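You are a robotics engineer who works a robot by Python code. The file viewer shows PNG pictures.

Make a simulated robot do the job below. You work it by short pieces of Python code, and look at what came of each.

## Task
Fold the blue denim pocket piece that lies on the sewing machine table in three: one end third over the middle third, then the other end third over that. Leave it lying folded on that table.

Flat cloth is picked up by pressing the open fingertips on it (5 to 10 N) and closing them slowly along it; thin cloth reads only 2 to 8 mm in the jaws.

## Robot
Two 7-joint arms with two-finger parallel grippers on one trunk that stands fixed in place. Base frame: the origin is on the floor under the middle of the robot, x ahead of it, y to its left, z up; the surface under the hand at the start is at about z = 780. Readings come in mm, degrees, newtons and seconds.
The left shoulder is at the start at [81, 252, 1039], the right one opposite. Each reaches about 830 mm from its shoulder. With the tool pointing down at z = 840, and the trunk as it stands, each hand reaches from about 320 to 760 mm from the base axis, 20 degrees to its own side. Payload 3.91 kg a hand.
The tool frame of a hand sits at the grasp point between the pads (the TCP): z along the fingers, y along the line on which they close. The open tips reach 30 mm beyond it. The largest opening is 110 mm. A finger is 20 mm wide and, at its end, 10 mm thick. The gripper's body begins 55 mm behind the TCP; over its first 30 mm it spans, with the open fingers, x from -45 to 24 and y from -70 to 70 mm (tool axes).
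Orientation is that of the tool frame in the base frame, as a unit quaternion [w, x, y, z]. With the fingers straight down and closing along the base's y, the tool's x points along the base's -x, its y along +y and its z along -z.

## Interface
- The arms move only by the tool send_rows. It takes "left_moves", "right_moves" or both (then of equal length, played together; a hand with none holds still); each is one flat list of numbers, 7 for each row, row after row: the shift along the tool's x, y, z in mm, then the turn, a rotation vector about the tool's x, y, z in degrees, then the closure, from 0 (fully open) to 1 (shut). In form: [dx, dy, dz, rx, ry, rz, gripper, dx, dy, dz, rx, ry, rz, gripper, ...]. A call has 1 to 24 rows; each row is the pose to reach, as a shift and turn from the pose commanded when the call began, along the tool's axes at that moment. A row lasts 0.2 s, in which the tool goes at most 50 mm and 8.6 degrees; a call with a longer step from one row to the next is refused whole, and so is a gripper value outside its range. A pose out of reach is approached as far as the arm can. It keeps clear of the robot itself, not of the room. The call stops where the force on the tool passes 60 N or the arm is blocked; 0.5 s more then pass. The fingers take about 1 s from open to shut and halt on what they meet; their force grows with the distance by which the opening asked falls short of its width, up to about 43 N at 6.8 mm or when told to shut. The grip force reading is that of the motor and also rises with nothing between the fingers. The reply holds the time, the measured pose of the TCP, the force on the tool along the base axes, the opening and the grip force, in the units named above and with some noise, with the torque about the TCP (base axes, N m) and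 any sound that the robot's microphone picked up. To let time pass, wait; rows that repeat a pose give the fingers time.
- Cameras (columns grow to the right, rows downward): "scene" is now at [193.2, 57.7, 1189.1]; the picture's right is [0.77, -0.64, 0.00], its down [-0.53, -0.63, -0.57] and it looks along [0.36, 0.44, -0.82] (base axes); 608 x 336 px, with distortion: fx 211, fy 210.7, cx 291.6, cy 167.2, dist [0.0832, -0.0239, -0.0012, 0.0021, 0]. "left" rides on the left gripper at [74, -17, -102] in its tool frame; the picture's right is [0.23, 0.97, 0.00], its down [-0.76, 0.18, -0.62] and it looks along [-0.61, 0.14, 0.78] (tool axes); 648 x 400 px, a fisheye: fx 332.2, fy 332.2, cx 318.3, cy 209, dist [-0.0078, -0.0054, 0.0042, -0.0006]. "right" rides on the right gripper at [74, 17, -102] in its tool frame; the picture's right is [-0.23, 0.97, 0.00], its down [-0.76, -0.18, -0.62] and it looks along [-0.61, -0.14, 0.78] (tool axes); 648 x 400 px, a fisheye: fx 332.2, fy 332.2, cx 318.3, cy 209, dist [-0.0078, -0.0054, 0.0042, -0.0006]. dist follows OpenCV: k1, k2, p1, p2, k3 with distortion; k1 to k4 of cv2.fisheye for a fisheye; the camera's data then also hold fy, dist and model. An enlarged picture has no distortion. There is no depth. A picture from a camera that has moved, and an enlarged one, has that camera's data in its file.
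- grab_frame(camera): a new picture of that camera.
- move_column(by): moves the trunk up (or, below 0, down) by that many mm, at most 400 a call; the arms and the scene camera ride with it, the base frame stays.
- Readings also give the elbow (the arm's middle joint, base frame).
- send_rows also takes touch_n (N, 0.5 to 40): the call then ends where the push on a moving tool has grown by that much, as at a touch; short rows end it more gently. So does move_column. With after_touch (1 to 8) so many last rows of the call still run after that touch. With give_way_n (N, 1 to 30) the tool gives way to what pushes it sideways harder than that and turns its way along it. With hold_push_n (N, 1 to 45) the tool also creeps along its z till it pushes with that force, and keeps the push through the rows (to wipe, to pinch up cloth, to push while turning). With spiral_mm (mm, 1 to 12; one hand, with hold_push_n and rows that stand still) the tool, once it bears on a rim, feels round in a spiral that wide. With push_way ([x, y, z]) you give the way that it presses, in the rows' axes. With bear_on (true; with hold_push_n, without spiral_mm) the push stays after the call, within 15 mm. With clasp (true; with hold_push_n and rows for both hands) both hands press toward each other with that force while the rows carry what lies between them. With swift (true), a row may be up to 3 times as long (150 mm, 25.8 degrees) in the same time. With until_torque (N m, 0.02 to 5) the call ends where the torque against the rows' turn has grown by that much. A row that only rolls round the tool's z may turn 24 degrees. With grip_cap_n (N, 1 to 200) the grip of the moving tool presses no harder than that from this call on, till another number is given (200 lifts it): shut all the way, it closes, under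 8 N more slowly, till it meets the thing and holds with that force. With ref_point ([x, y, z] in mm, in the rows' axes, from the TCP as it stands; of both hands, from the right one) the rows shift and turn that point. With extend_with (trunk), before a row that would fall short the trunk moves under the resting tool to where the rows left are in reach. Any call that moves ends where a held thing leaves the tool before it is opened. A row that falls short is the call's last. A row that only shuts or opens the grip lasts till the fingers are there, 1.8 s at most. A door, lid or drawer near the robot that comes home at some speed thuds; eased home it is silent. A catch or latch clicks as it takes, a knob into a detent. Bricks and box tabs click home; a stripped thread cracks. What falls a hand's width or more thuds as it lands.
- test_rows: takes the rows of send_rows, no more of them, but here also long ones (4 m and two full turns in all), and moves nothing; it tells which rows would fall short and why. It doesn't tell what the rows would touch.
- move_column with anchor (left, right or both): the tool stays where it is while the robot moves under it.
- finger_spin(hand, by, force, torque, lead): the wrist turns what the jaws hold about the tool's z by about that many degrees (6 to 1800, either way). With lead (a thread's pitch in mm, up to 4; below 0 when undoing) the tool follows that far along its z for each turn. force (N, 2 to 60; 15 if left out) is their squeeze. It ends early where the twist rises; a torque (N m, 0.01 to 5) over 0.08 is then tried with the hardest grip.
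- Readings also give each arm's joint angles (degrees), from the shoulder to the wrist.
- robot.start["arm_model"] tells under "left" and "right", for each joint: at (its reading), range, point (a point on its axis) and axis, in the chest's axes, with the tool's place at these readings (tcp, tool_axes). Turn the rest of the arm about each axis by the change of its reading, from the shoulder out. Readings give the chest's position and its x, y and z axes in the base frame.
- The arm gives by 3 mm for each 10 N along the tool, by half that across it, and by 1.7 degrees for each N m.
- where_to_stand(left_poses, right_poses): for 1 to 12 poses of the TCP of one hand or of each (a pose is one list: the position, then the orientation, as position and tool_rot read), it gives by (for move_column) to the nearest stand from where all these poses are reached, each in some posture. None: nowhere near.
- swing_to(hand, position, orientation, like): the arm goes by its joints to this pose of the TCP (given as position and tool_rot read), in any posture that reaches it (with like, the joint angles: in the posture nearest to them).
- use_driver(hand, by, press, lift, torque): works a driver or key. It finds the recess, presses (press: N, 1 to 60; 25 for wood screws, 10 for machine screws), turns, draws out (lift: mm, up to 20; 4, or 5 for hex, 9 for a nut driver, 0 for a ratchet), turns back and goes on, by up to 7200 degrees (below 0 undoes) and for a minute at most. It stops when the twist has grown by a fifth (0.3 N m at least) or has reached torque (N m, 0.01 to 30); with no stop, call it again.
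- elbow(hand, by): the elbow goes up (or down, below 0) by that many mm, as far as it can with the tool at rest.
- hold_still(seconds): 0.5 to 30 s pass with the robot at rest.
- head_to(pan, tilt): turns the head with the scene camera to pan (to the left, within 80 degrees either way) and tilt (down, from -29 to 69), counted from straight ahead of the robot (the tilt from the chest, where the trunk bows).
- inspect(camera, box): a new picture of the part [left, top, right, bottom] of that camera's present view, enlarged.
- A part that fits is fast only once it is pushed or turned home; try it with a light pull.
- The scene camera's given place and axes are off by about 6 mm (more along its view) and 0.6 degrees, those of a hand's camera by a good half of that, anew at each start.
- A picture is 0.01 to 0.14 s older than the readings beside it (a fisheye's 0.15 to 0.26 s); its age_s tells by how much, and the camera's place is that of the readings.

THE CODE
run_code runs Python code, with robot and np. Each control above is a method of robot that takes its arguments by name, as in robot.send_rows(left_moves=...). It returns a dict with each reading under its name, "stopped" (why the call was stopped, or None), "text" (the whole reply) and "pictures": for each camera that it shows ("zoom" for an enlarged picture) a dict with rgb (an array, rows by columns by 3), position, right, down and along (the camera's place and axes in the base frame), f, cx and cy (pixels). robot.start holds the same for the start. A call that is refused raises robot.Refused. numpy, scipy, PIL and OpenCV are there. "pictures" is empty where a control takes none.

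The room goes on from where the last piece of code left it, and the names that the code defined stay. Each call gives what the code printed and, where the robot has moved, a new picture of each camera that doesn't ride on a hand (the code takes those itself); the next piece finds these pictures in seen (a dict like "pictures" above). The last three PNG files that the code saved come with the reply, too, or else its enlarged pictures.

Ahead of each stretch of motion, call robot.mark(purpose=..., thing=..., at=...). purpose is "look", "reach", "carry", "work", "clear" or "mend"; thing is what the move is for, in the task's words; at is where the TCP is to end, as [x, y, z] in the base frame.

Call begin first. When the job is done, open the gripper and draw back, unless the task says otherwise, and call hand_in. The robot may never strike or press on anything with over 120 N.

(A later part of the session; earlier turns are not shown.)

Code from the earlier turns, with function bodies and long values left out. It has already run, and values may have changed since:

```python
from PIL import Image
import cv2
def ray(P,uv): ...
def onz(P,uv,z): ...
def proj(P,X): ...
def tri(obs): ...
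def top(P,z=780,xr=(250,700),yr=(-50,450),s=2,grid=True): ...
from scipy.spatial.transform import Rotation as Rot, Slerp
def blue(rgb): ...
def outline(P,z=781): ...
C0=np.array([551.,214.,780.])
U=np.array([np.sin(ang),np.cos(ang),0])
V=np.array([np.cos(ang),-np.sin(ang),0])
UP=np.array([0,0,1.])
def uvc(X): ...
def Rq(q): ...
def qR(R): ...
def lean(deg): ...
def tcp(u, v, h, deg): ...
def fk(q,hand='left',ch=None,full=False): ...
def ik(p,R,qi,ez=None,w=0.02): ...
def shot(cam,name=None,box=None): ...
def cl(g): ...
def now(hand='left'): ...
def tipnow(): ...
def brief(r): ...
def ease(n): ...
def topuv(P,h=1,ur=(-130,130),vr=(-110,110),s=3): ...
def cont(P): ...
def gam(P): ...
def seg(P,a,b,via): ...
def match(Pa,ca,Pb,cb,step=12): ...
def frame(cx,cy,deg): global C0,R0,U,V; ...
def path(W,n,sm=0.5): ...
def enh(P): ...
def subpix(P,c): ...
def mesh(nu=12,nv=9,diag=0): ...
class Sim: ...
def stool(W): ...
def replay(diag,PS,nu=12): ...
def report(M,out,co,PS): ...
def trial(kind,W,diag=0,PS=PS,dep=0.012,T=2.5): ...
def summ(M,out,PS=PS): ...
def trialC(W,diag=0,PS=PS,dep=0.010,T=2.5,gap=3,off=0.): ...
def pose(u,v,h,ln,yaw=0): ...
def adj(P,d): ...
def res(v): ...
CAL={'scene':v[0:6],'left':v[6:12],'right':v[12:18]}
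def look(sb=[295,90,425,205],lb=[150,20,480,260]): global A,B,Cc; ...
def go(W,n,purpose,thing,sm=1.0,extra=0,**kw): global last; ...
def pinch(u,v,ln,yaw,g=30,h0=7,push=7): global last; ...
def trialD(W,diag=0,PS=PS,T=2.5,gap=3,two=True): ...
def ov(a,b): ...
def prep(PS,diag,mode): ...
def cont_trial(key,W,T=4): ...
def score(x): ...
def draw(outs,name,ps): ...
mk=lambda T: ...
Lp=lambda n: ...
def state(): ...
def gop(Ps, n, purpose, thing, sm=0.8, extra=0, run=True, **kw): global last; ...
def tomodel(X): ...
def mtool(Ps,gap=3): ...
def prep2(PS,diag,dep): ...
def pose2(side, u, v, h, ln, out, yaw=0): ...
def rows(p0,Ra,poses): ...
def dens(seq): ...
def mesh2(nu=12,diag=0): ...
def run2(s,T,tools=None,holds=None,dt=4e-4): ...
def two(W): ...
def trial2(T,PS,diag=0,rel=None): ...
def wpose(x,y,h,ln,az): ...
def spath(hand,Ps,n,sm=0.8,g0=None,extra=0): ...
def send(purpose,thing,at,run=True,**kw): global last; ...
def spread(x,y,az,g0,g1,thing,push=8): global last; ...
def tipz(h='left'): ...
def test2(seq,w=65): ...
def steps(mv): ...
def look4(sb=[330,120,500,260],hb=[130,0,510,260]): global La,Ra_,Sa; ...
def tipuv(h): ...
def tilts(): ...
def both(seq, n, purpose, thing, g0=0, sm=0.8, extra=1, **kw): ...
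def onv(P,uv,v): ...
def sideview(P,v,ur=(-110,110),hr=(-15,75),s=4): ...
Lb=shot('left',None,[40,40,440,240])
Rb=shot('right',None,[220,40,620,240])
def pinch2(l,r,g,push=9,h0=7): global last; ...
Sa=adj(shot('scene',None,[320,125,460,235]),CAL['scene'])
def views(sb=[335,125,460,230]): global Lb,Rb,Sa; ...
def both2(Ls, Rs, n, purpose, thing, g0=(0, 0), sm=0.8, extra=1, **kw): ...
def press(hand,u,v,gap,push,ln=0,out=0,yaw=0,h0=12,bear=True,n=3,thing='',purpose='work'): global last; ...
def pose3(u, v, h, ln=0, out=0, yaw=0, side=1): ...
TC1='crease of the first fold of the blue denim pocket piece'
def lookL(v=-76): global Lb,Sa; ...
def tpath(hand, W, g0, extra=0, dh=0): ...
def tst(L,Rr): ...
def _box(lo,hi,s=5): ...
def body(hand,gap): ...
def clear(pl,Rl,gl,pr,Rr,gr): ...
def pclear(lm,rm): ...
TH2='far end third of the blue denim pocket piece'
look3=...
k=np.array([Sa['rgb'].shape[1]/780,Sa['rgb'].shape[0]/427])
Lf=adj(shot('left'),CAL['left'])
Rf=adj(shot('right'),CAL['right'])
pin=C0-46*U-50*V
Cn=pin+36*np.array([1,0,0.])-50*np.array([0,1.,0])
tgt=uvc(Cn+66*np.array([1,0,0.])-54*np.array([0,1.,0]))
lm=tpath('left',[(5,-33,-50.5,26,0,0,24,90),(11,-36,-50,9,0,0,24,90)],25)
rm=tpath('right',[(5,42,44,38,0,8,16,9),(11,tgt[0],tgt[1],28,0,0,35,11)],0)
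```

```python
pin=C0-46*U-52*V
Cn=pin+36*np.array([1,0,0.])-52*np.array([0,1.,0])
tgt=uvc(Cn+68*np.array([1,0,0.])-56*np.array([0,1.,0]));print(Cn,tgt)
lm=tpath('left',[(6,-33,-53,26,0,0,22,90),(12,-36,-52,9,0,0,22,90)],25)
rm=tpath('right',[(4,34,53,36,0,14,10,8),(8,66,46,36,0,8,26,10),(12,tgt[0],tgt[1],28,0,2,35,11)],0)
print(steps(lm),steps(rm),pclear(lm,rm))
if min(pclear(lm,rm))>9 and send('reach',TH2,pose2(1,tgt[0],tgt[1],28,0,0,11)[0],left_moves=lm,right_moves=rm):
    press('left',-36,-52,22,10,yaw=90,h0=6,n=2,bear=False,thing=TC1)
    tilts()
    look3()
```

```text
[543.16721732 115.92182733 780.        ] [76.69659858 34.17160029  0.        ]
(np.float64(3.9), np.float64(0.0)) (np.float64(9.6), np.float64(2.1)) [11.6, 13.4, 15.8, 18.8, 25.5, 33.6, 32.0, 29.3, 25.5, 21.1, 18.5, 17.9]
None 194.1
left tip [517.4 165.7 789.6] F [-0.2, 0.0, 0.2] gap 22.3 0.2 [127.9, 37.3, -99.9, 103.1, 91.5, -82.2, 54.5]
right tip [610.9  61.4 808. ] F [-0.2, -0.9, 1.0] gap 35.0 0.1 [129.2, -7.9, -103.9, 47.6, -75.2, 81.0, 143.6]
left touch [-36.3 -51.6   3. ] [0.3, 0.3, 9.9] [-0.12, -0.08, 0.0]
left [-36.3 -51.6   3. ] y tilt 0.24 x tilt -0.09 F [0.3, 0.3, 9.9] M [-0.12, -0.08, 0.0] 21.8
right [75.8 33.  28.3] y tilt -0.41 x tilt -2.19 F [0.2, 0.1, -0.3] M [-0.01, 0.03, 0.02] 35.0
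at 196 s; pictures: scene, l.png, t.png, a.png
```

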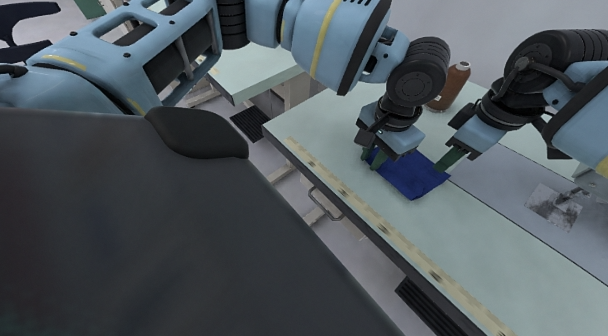

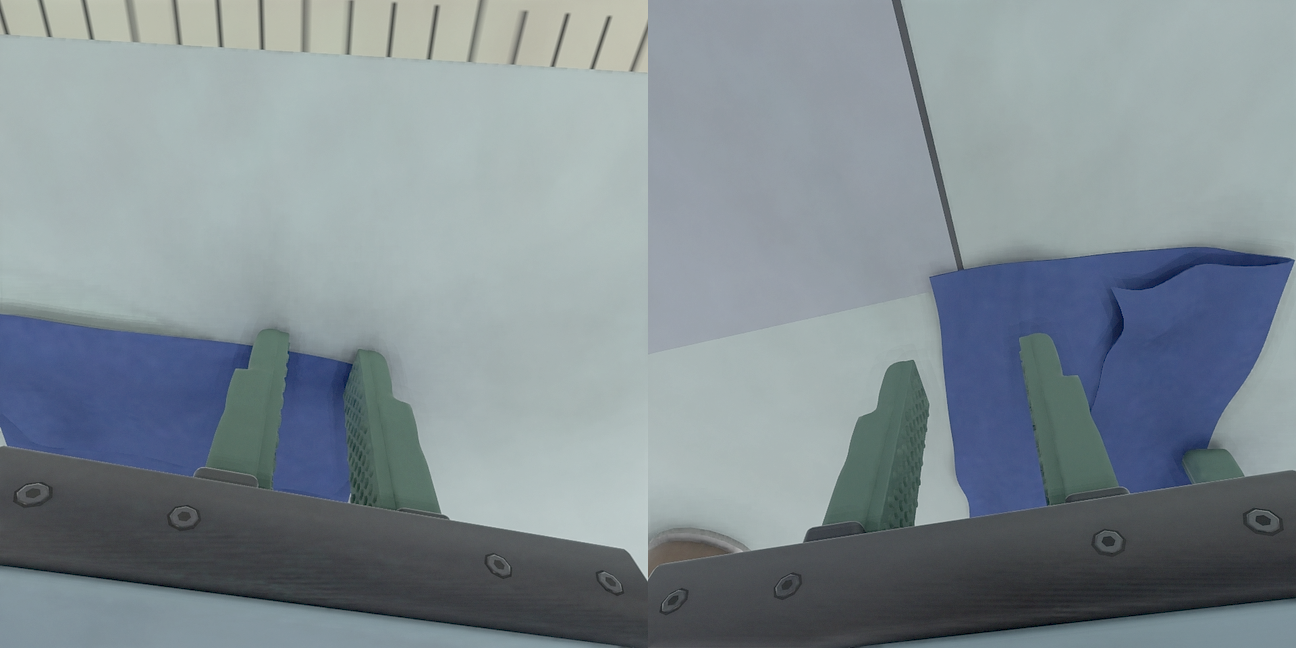

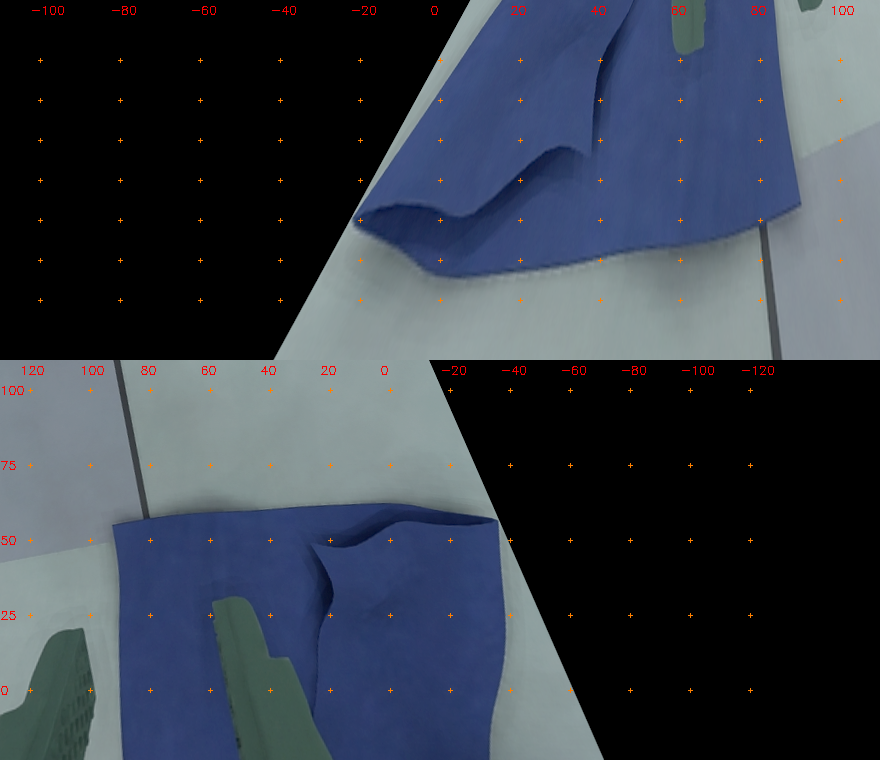

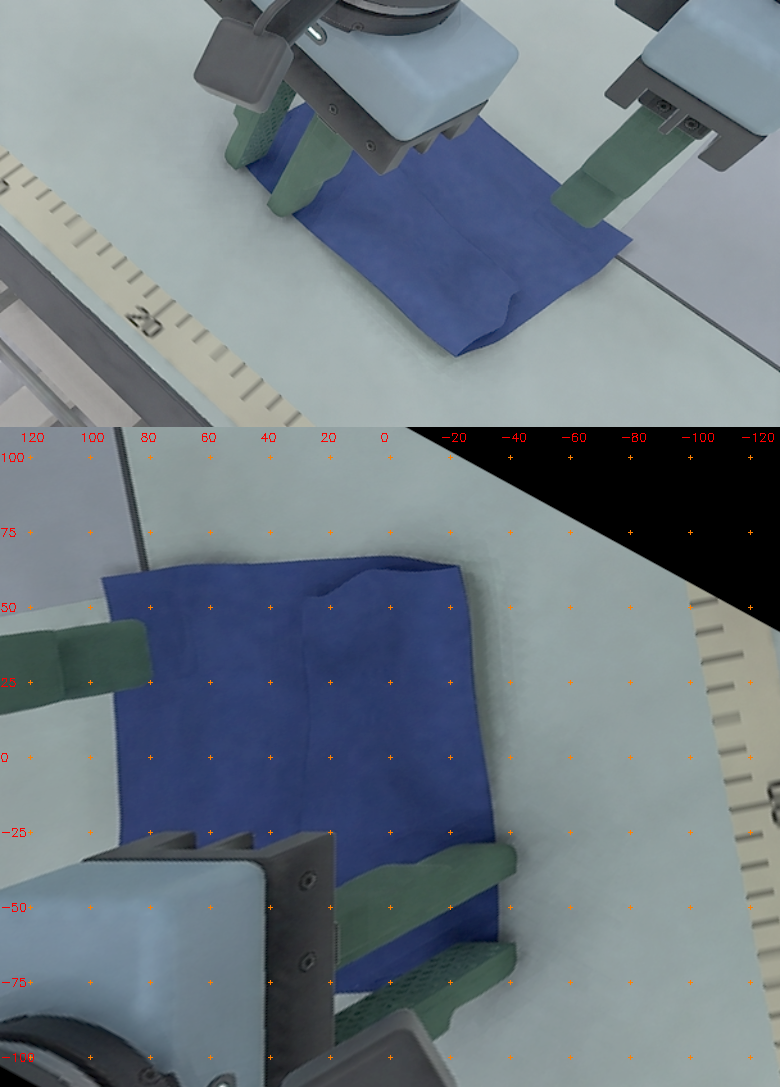

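```python
t=tipuv('left')
lm=tpath('left',[(7,t[0]-10,t[1],t[2],0,0,22,101)],22,extra=1)
print(pclear(lm,None))
send('carry','blue denim pocket piece, off the step of the plate',pose2(-1,t[0]-10,t[1],t[2],0,0,101)[0],left_moves=lm,hold_push_n=10,bear_on=True)
frame(Cn[0],Cn[1],90);tilts();look3()
```

```text
[16.8, 16.8, 16.8, 17.1, 17.6, 18.1, 18.4, 18.4]
None 198.1
left tip [507.4 167.7 781.6] F [1.9, -1.7, 10.0] gap 21.6 0.0 [127.3, 38.7, -100.7, 105.6, 90.3, -80.5, 66.7]
right tip [610.5  61.2 808.4] F [0.1, -0.6, 0.6] gap 35.0 0.1 [128.9, -8.0, -104.0, 47.4, -75.3, 80.8, 143.6]
left [-35.8 -51.8   1.6] y tilt -0.34 x tilt -0.34 F [1.9, -1.7, 10.0] M [-0.01, -0.13, 0.0] 21.6
right [67.3 54.7 28.4] y tilt -0.41 x tilt -2.19 F [0.1, -0.6, 0.6] M [-0.02, 0.02, -0.03] 35.0
at 198 s; pictures: scene, l.png, t.png, a.png
```

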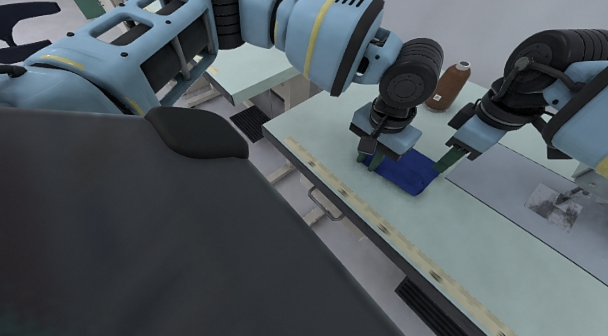

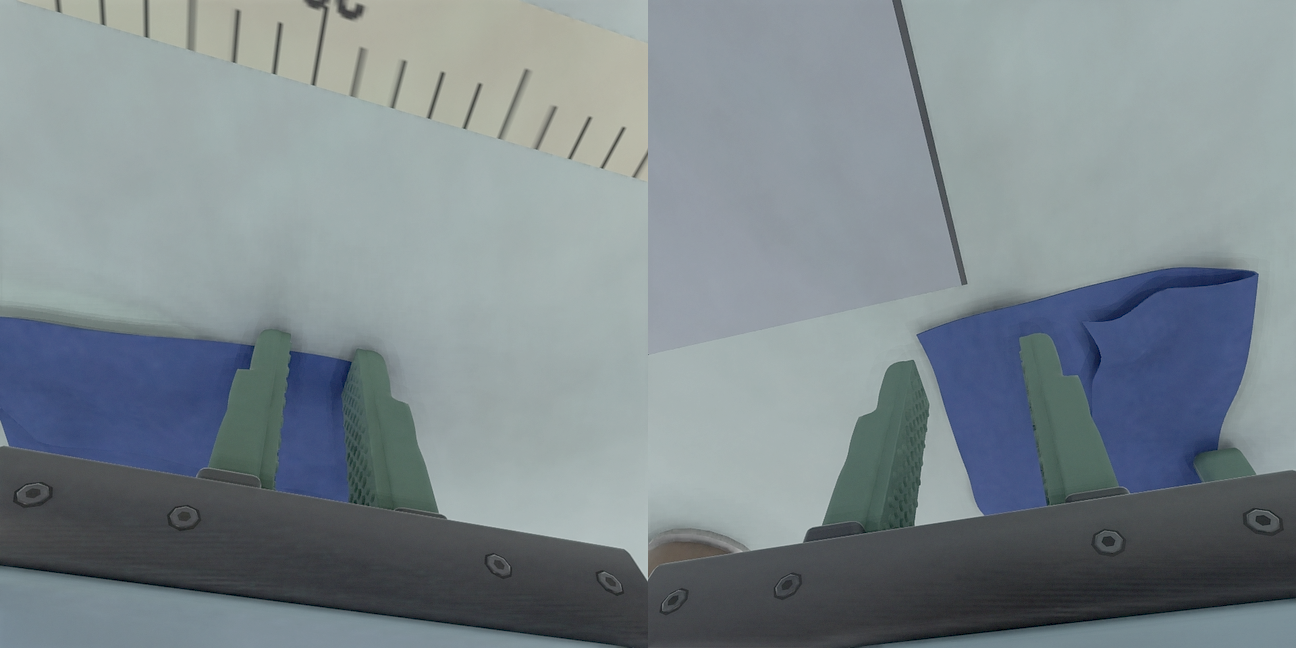

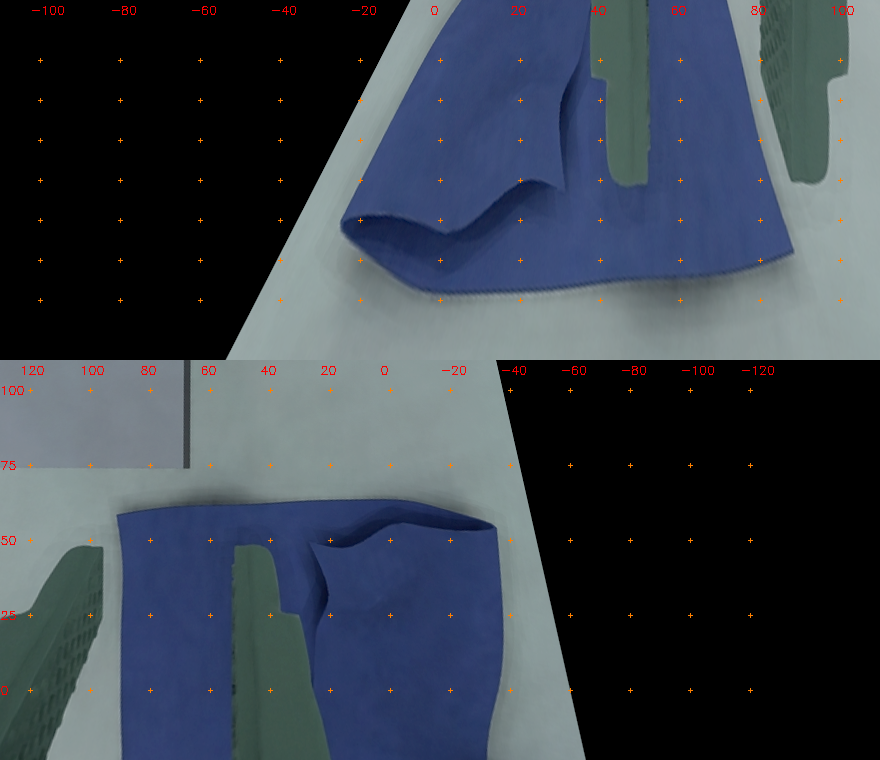

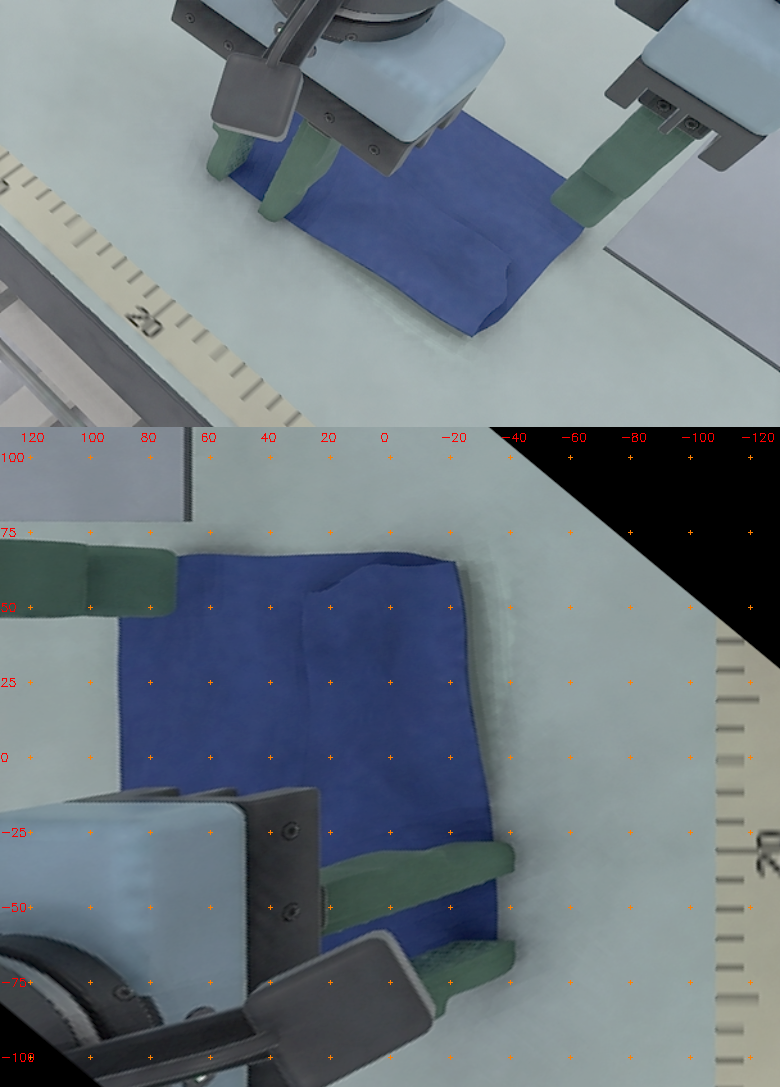

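```python
rm=tpath('right',[(5,64.5,56.5,8,0,0,35,0)],35)
print(pclear(None,rm))
send('reach',TH2,pose2(1,64.5,56.5,1,0,0,0)[0],right_moves=rm)
press('right',64.5,56.5,35,9,h0=5,n=3,bear=False,thing=TH2,purpose='reach')
tilts()
Rz_=adj(shot('right',None,[240,90,420,230]),CAL['right']);Image.fromarray(np.hstack([gam(Rz_),enh(Rz_)])).save('l.png')
Image.fromarray(np.vstack([sideview(Rz_,65)[:,:780] if 0 else sideview(Rz_,65,ur=(-20,110),s=6)[:,:780],topuv(Rz_,ur=(-10,120),vr=(20,90),s=6)])).save('t.png')
```

```text
[18.9, 18.2, 17.5, 16.8, 16.3]
None 199.5
left tip [507.3 167.8 781.6] F [-0.1, -0.1, 10.5] gap 21.6 0.4 [127.3, 38.6, -100.7, 105.5, 90.3, -80.6, 66.7]
right tip [607.1  58.7 789.2] F [0.7, 0.1, 0.8] gap 35.0 0.1 [127.2, -9.4, -105.5, 45.8, -76.1, 81.1, 143.9]
right touch [65.7 55.6  1. ] [-1.2, -1.8, 9.4] [0.0, 0.19, 0.04]
left [-35.8 -51.7   1.6] y tilt -0.46 x tilt -0.46 F [1.3, 0.1, 10.2] M [0.06, -0.09, -0.01] 21.6
right [65.7 55.6  1. ] y tilt -0.08 x tilt 0.24 F [-1.2, -1.8, 9.4] M [0.0, 0.19, 0.04] 35.0
at 202 s; pictures: scene, l.png, t.png
```

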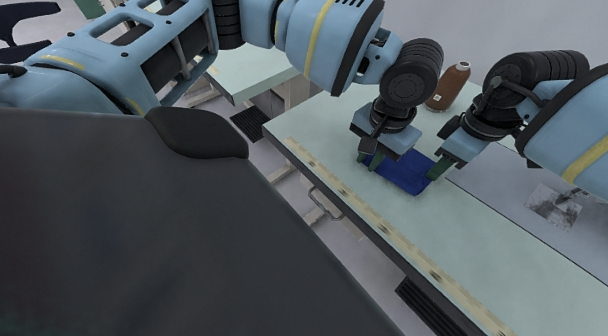

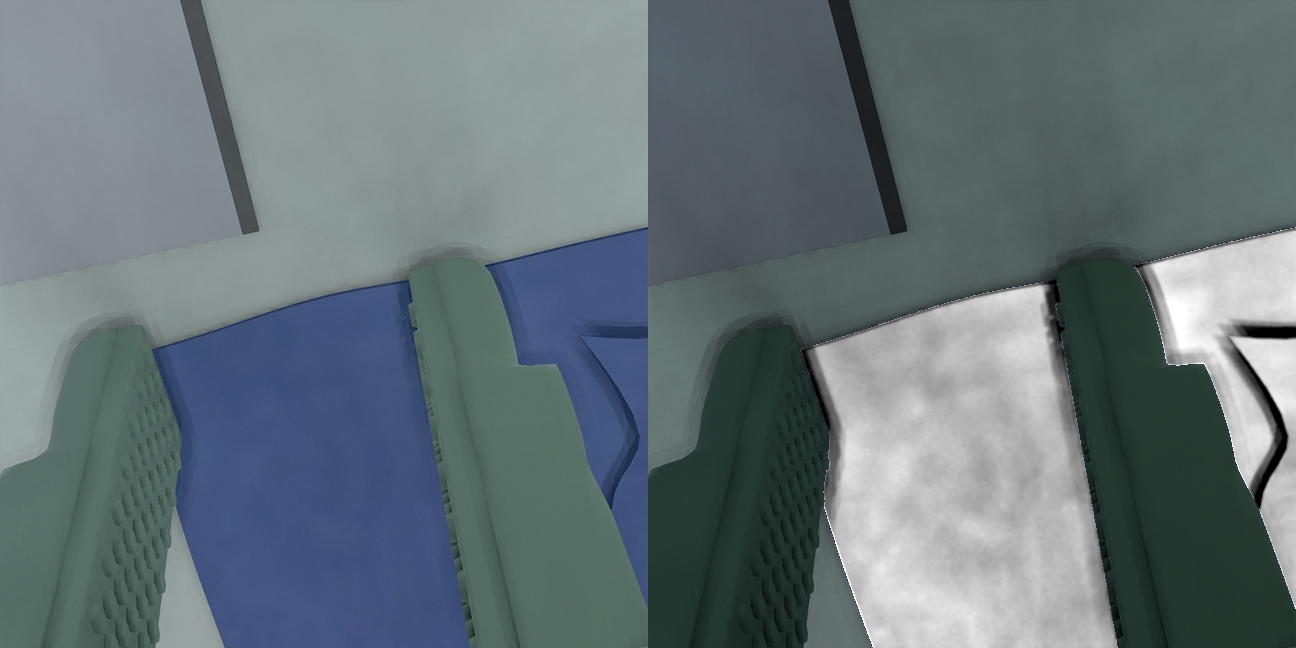

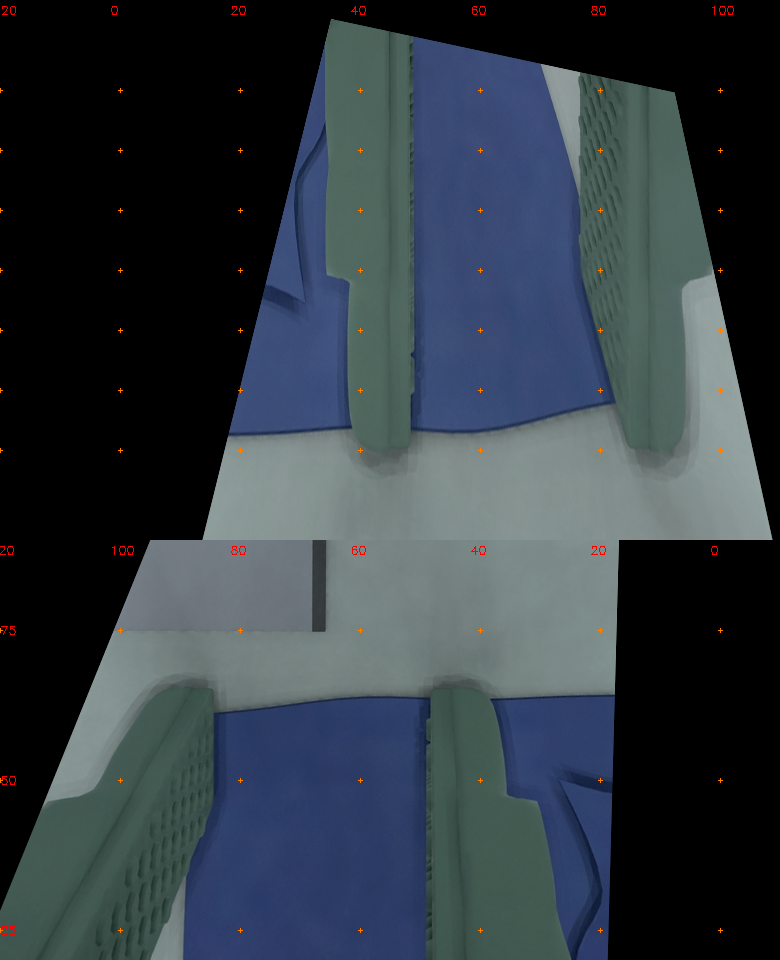

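```python
p0,Ra=now('right');tip=p0+30*Ra.as_matrix()[:,2]
def tp(du,ln,g):
    R=Rot.from_rotvec(np.radians(ln)*np.cross(UP,U))*Ra;return (tip+du*U-30*R.as_matrix()[:,2],R,cl(g))
rm=rows(p0,Ra,[tp(0,.5,35),tp(0,.9,35),tp(0,.9,35)]+[tp(-(35-g)/2,.9,g) for g in np.linspace(35,0,14)[1:]]+[tp(-17.5,.9,0)])
print(pclear(None,rm))
send('reach',TH2,tp(-17.5,.9,0)[0],right_moves=rm,hold_push_n=9)
tilts()
def lookR(v=65):
    global Rz_,Sa
    Rz_=adj(shot('right',None,[190,70,470,230]),CAL['right']);Image.fromarray(np.hstack([gam(Rz_),enh(Rz_)])).save('l.png')
    Rb=adj(shot('right',None,[130,30,510,270]),CAL['right'])
    Image.fromarray(np.vstack([sideview(Rb,v)[:,:880],np.pad(topuv(Rb)[:400],((0,0),(0,100),(0,0)))])).save('t.png')
    Sa=adj(shot('scene',None,[345,125,450,215]),CAL['scene']);Image.fromarray(np.vstack([cv2.resize(gam(Sa),(780,427)),topuv(Sa)])).save('a.png')
lookR()
```

```text
[16.4, 16.7, 16.7, 16.0, 15.4, 14.9, 14.5, 14.2, 14.0, 14.0, 14.1, 14.1, 14.0, 14.0, 14.0, 14.0, 14.0]
None 205.2
left tip [507.3 167.7 781.6] F [0.6, -1.0, 10.2] gap 21.6 0.0 [127.2, 38.6, -100.7, 105.5, 90.3, -80.6, 66.7]
right tip [592.5  59.  781.6] F [1.7, 0.8, 9.0] gap 1.9 0.2 [127.2, -7.4, -105.6, 51.7, -76.5, 80.0, 147.2]
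left [-35.8 -51.7   1.6] y tilt -0.46 x tilt -0.46 F [0.6, -1.0, 10.2] M [0.04, -0.13, -0.01] 21.6
right [49.3 57.   1.6] y tilt 0.57 x tilt 0.08 F [1.7, 0.8, 9.0] M [0.06, -0.08, -0.01] 1.9
at 205 s; pictures: scene, l.png, t.png, a.png
```

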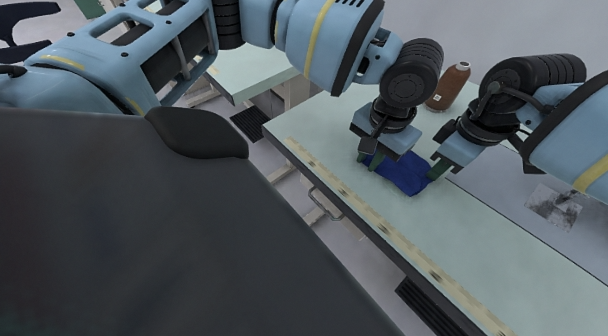

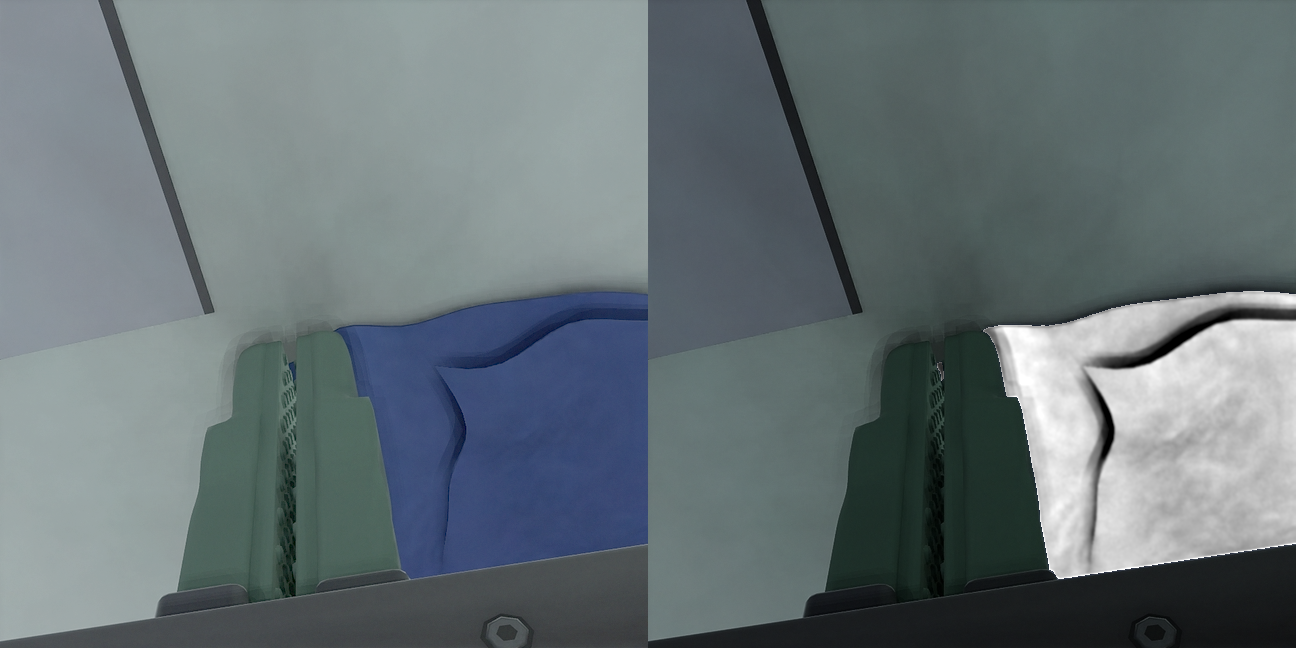

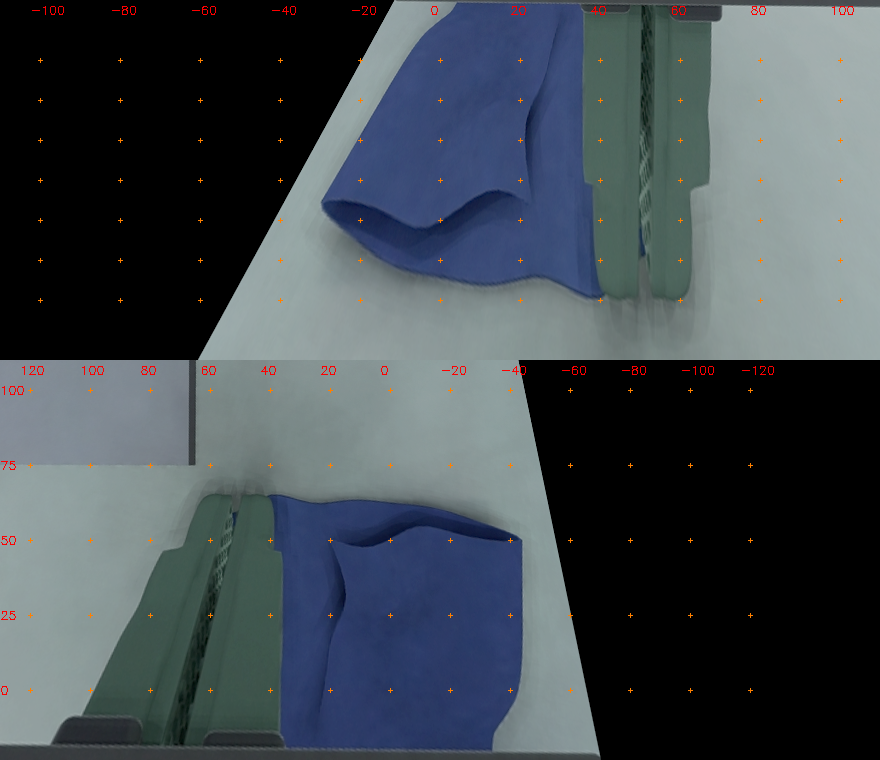

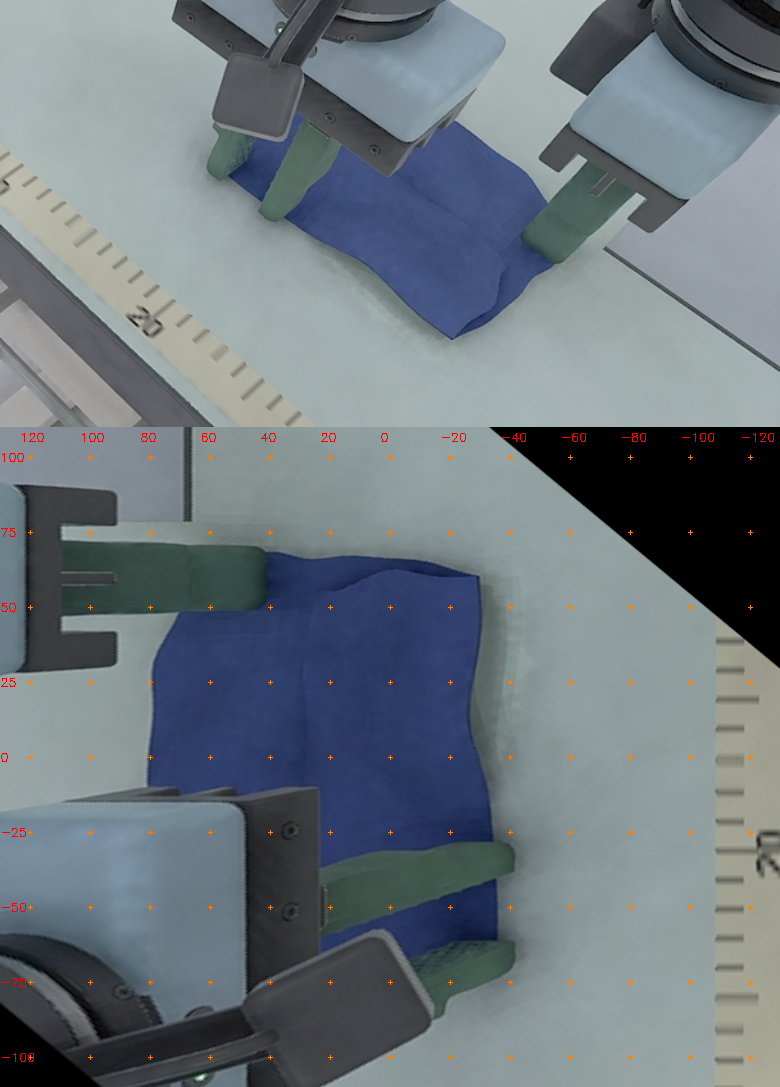

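```python
rm=tpath('right',[(1,49.3,57,-2.9,.5,0,0,0),(4,50,57,10,-2,4,0,0),(8,46,57,30,-10,11,0,0),(14,28,57,48,-22,16,0,0)],0,extra=1,dh=4.5)
print(steps(rm),pclear(None,rm))
if min(pclear(None,rm))>8 and send('work',TH2,pose2(1,-14,56,8,-35,16,0)[0],right_moves=rm):
    tilts();lookR()
```

```text
(np.float64(6.3), np.float64(2.9)) [15.6, 16.8, 19.0, 21.5, 24.2, 27.2, 27.8, 24.4, 20.6, 17.1, 17.0, 18.9, 20.1, 20.6, 20.6]
None 208.9
left tip [507.4 167.8 781.6] F [-1.4, 0.9, 10.3] gap 21.6 0.1 [127.1, 38.6, -100.8, 105.5, 90.3, -80.6, 66.7]
right tip [569.9  58.5 828.2] F [0.2, -0.3, 0.2] gap 0.1 33.0 [126.1, 13.2, -95.4, 93.8, -107.5, 65.8, 172.0]
left [-35.7 -51.9   1.6] y tilt -0.34 x tilt -0.23 F [-1.4, 0.9, 10.3] M [0.05, -0.11, 0.0] 21.6
right [26.8 57.4 48.2] y tilt -21.4 x tilt -14.83 F [0.2, -0.3, 0.2] M [-0.02, -0.01, 0.02] 0.1
at 209 s; pictures: scene, l.png, t.png, a.png
```

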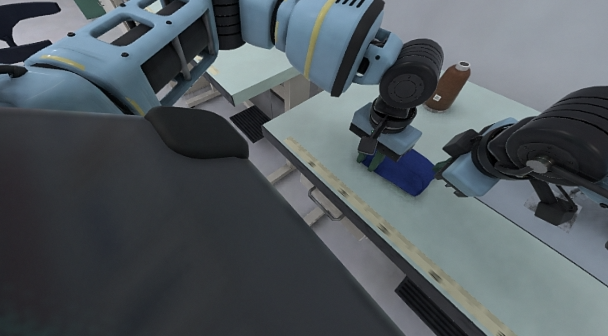

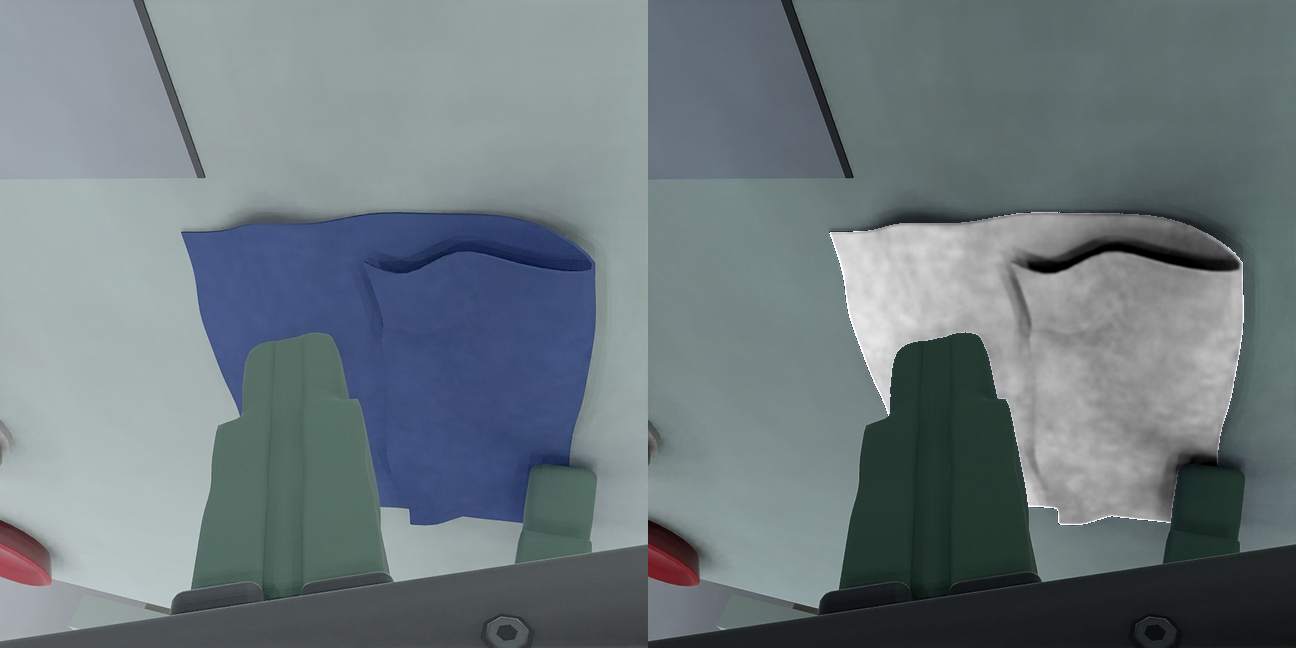

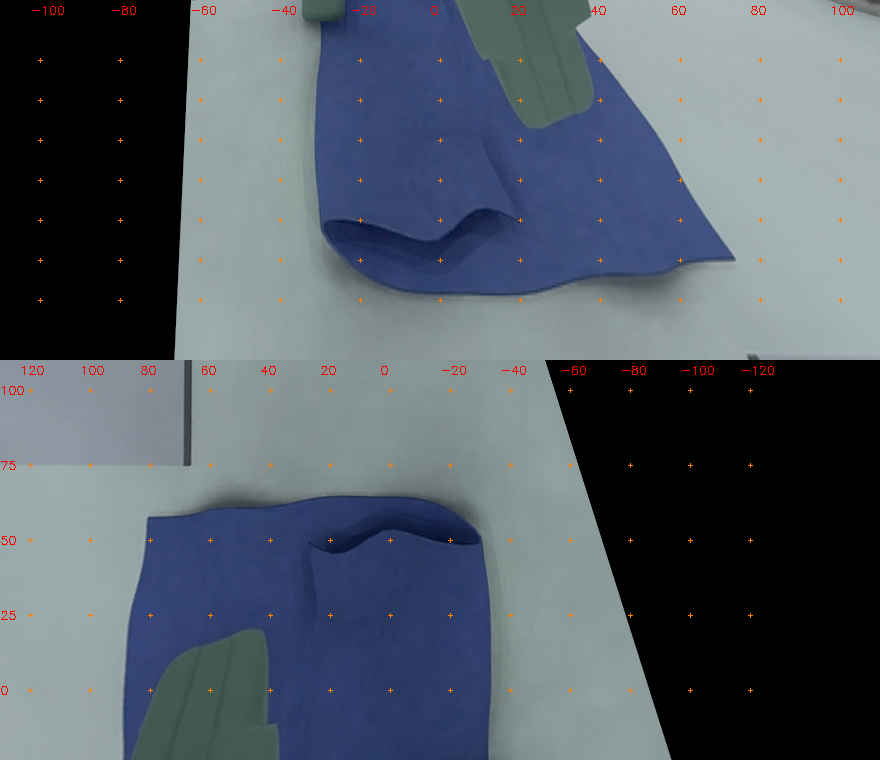

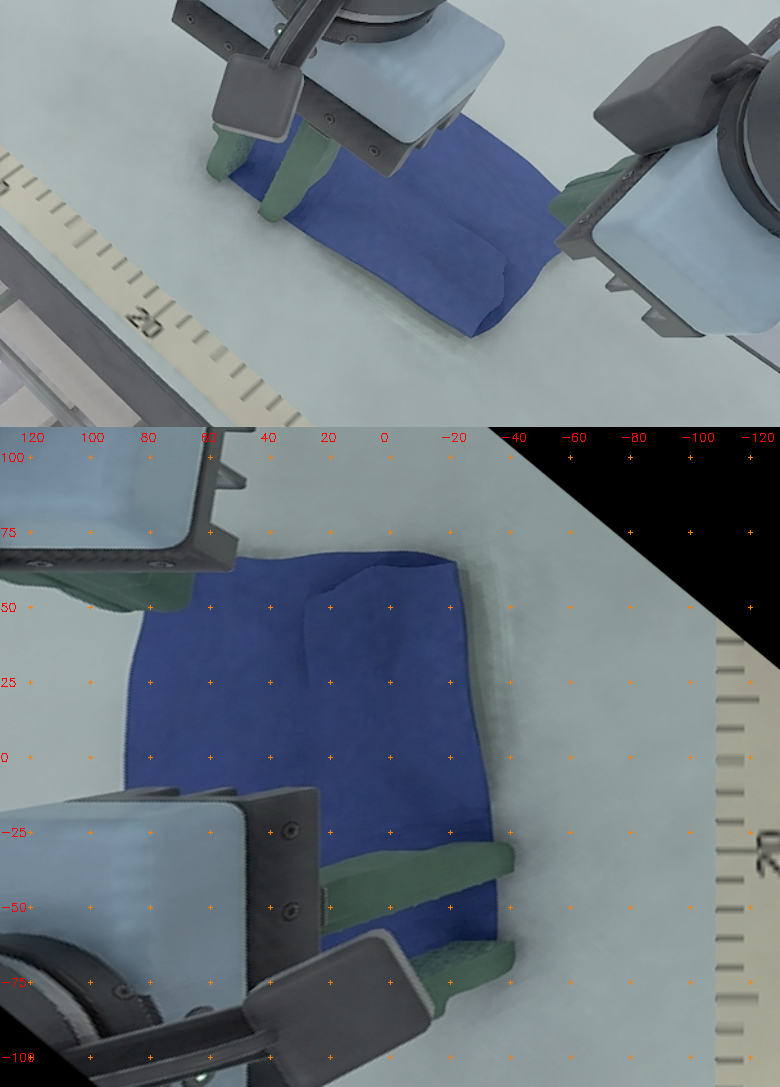

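```python
Rz_=adj(shot('right',None,[240,95,330,165]),CAL['right']);Image.fromarray(np.hstack([gam(Rz_),enh(Rz_)])).save('l.png')
Lf=adj(shot('left'),CAL['left']);Image.fromarray(gam(Lf)).save('lf.png')
Lz=adj(shot('left',None,[40,90,200,250]),CAL['left']);Image.fromarray(np.hstack([gam(Lz),enh(Lz)])).save('e.png')
print(uvc(Rz_['position']),uvc(Lz['position']))
```

```text
[-26.6488808  168.4696168  140.60791569] [-110.72584329  -29.93420659  136.52970014]
at 209 s; pictures: l.png, lf.png, e.png
```

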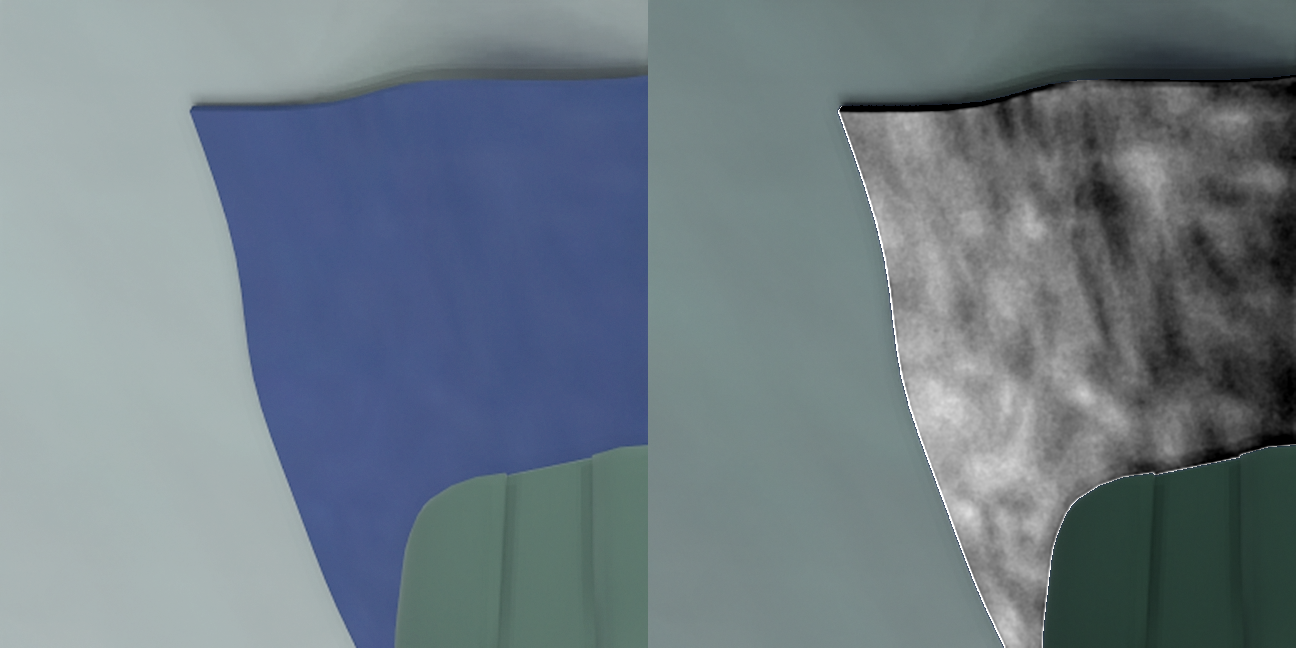

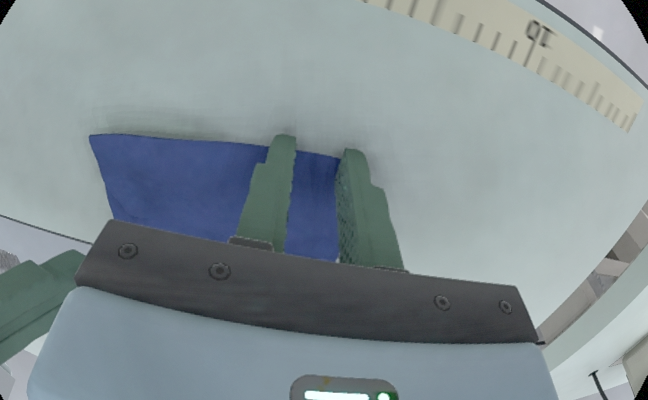

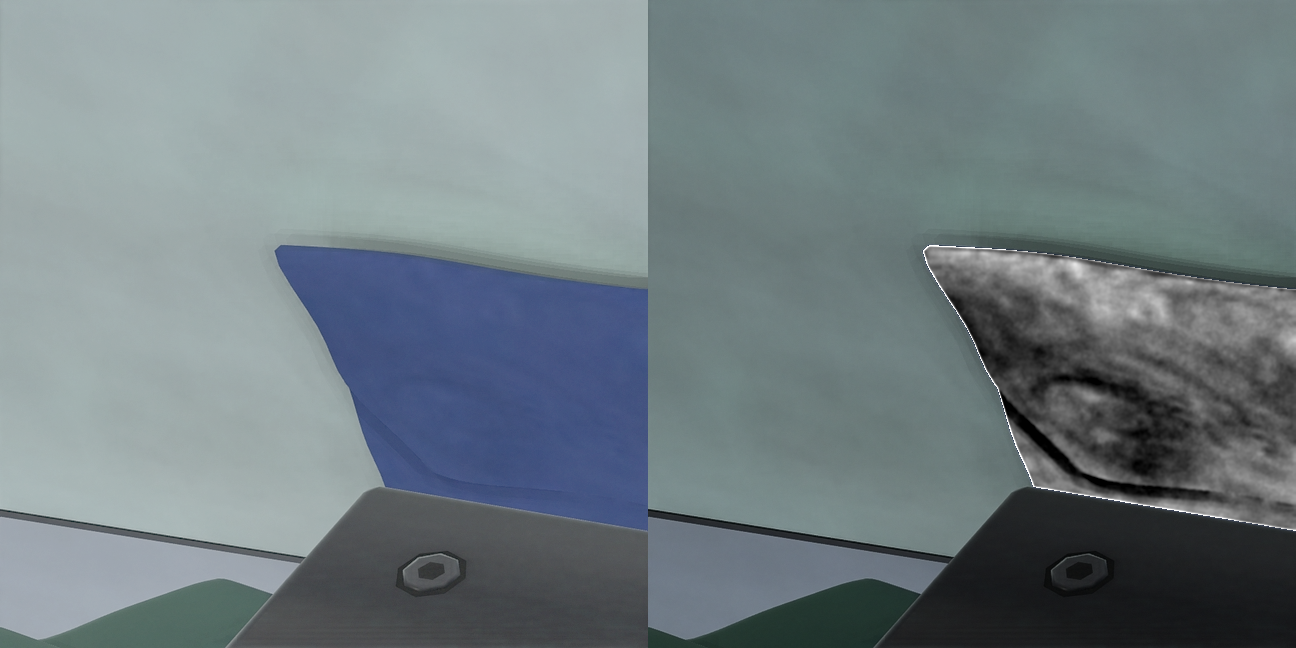

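```python
rm=tpath('right',[(5,50,55,34,-9,9,22,0),(11,58.3,53.5,8,.9,0,32,0)],0)
print(steps(rm),pclear(None,rm))
if min(pclear(None,rm))>8 and send('mend',TH2,pose2(1,58.3,53.5,1,.9,0,0)[0],right_moves=rm):
    press('right',58,54,32,9,ln=.9,h0=5,n=3,bear=False,thing=TH2,purpose='mend')
    tilts()
    Rz_=adj(shot('right',None,[240,90,420,230]),CAL['right']);Image.fromarray(np.hstack([gam(Rz_),enh(Rz_)])).save('l.png')
    Image.fromarray(np.vstack([sideview(Rz_,63,ur=(-20,110),s=6)[:,:780],topuv(Rz_,ur=(-10,120),vr=(20,90),s=6)])).save('t.png')
```

```text
(np.float64(8.5), np.float64(3.9)) [19.1, 16.4, 15.0, 21.2, 27.2, 24.3, 21.2, 17.8, 15.0, 13.0, 12.2]
None 211.9
left tip [507.3 167.8 781.6] F [1.1, -0.3, 9.6] gap 21.6 0.0 [127.1, 38.6, -100.7, 105.5, 90.3, -80.6, 66.7]
right tip [603.1  63.2 788.2] F [0.5, 0.1, 0.1] gap 31.3 0.0 [122.5, -9.9, -95.1, 44.3, -86.8, 86.9, 144.4]
right touch [56.5 55.2  1.2] [0.8, 0.4, 9.0] [0.02, -0.19, 0.0]
left [-35.9 -51.9   1.5] y tilt -0.23 x tilt -0.34 F [0.8, 0.1, 11.8] M [0.04, -0.11, 0.01] 21.6
right [56.5 55.2  1.2] y tilt 0.65 x tilt -0.33 F [0.8, 0.4, 9.0] M [0.02, -0.19, 0.0] 31.3
at 214 s; pictures: scene, l.png, t.png
```

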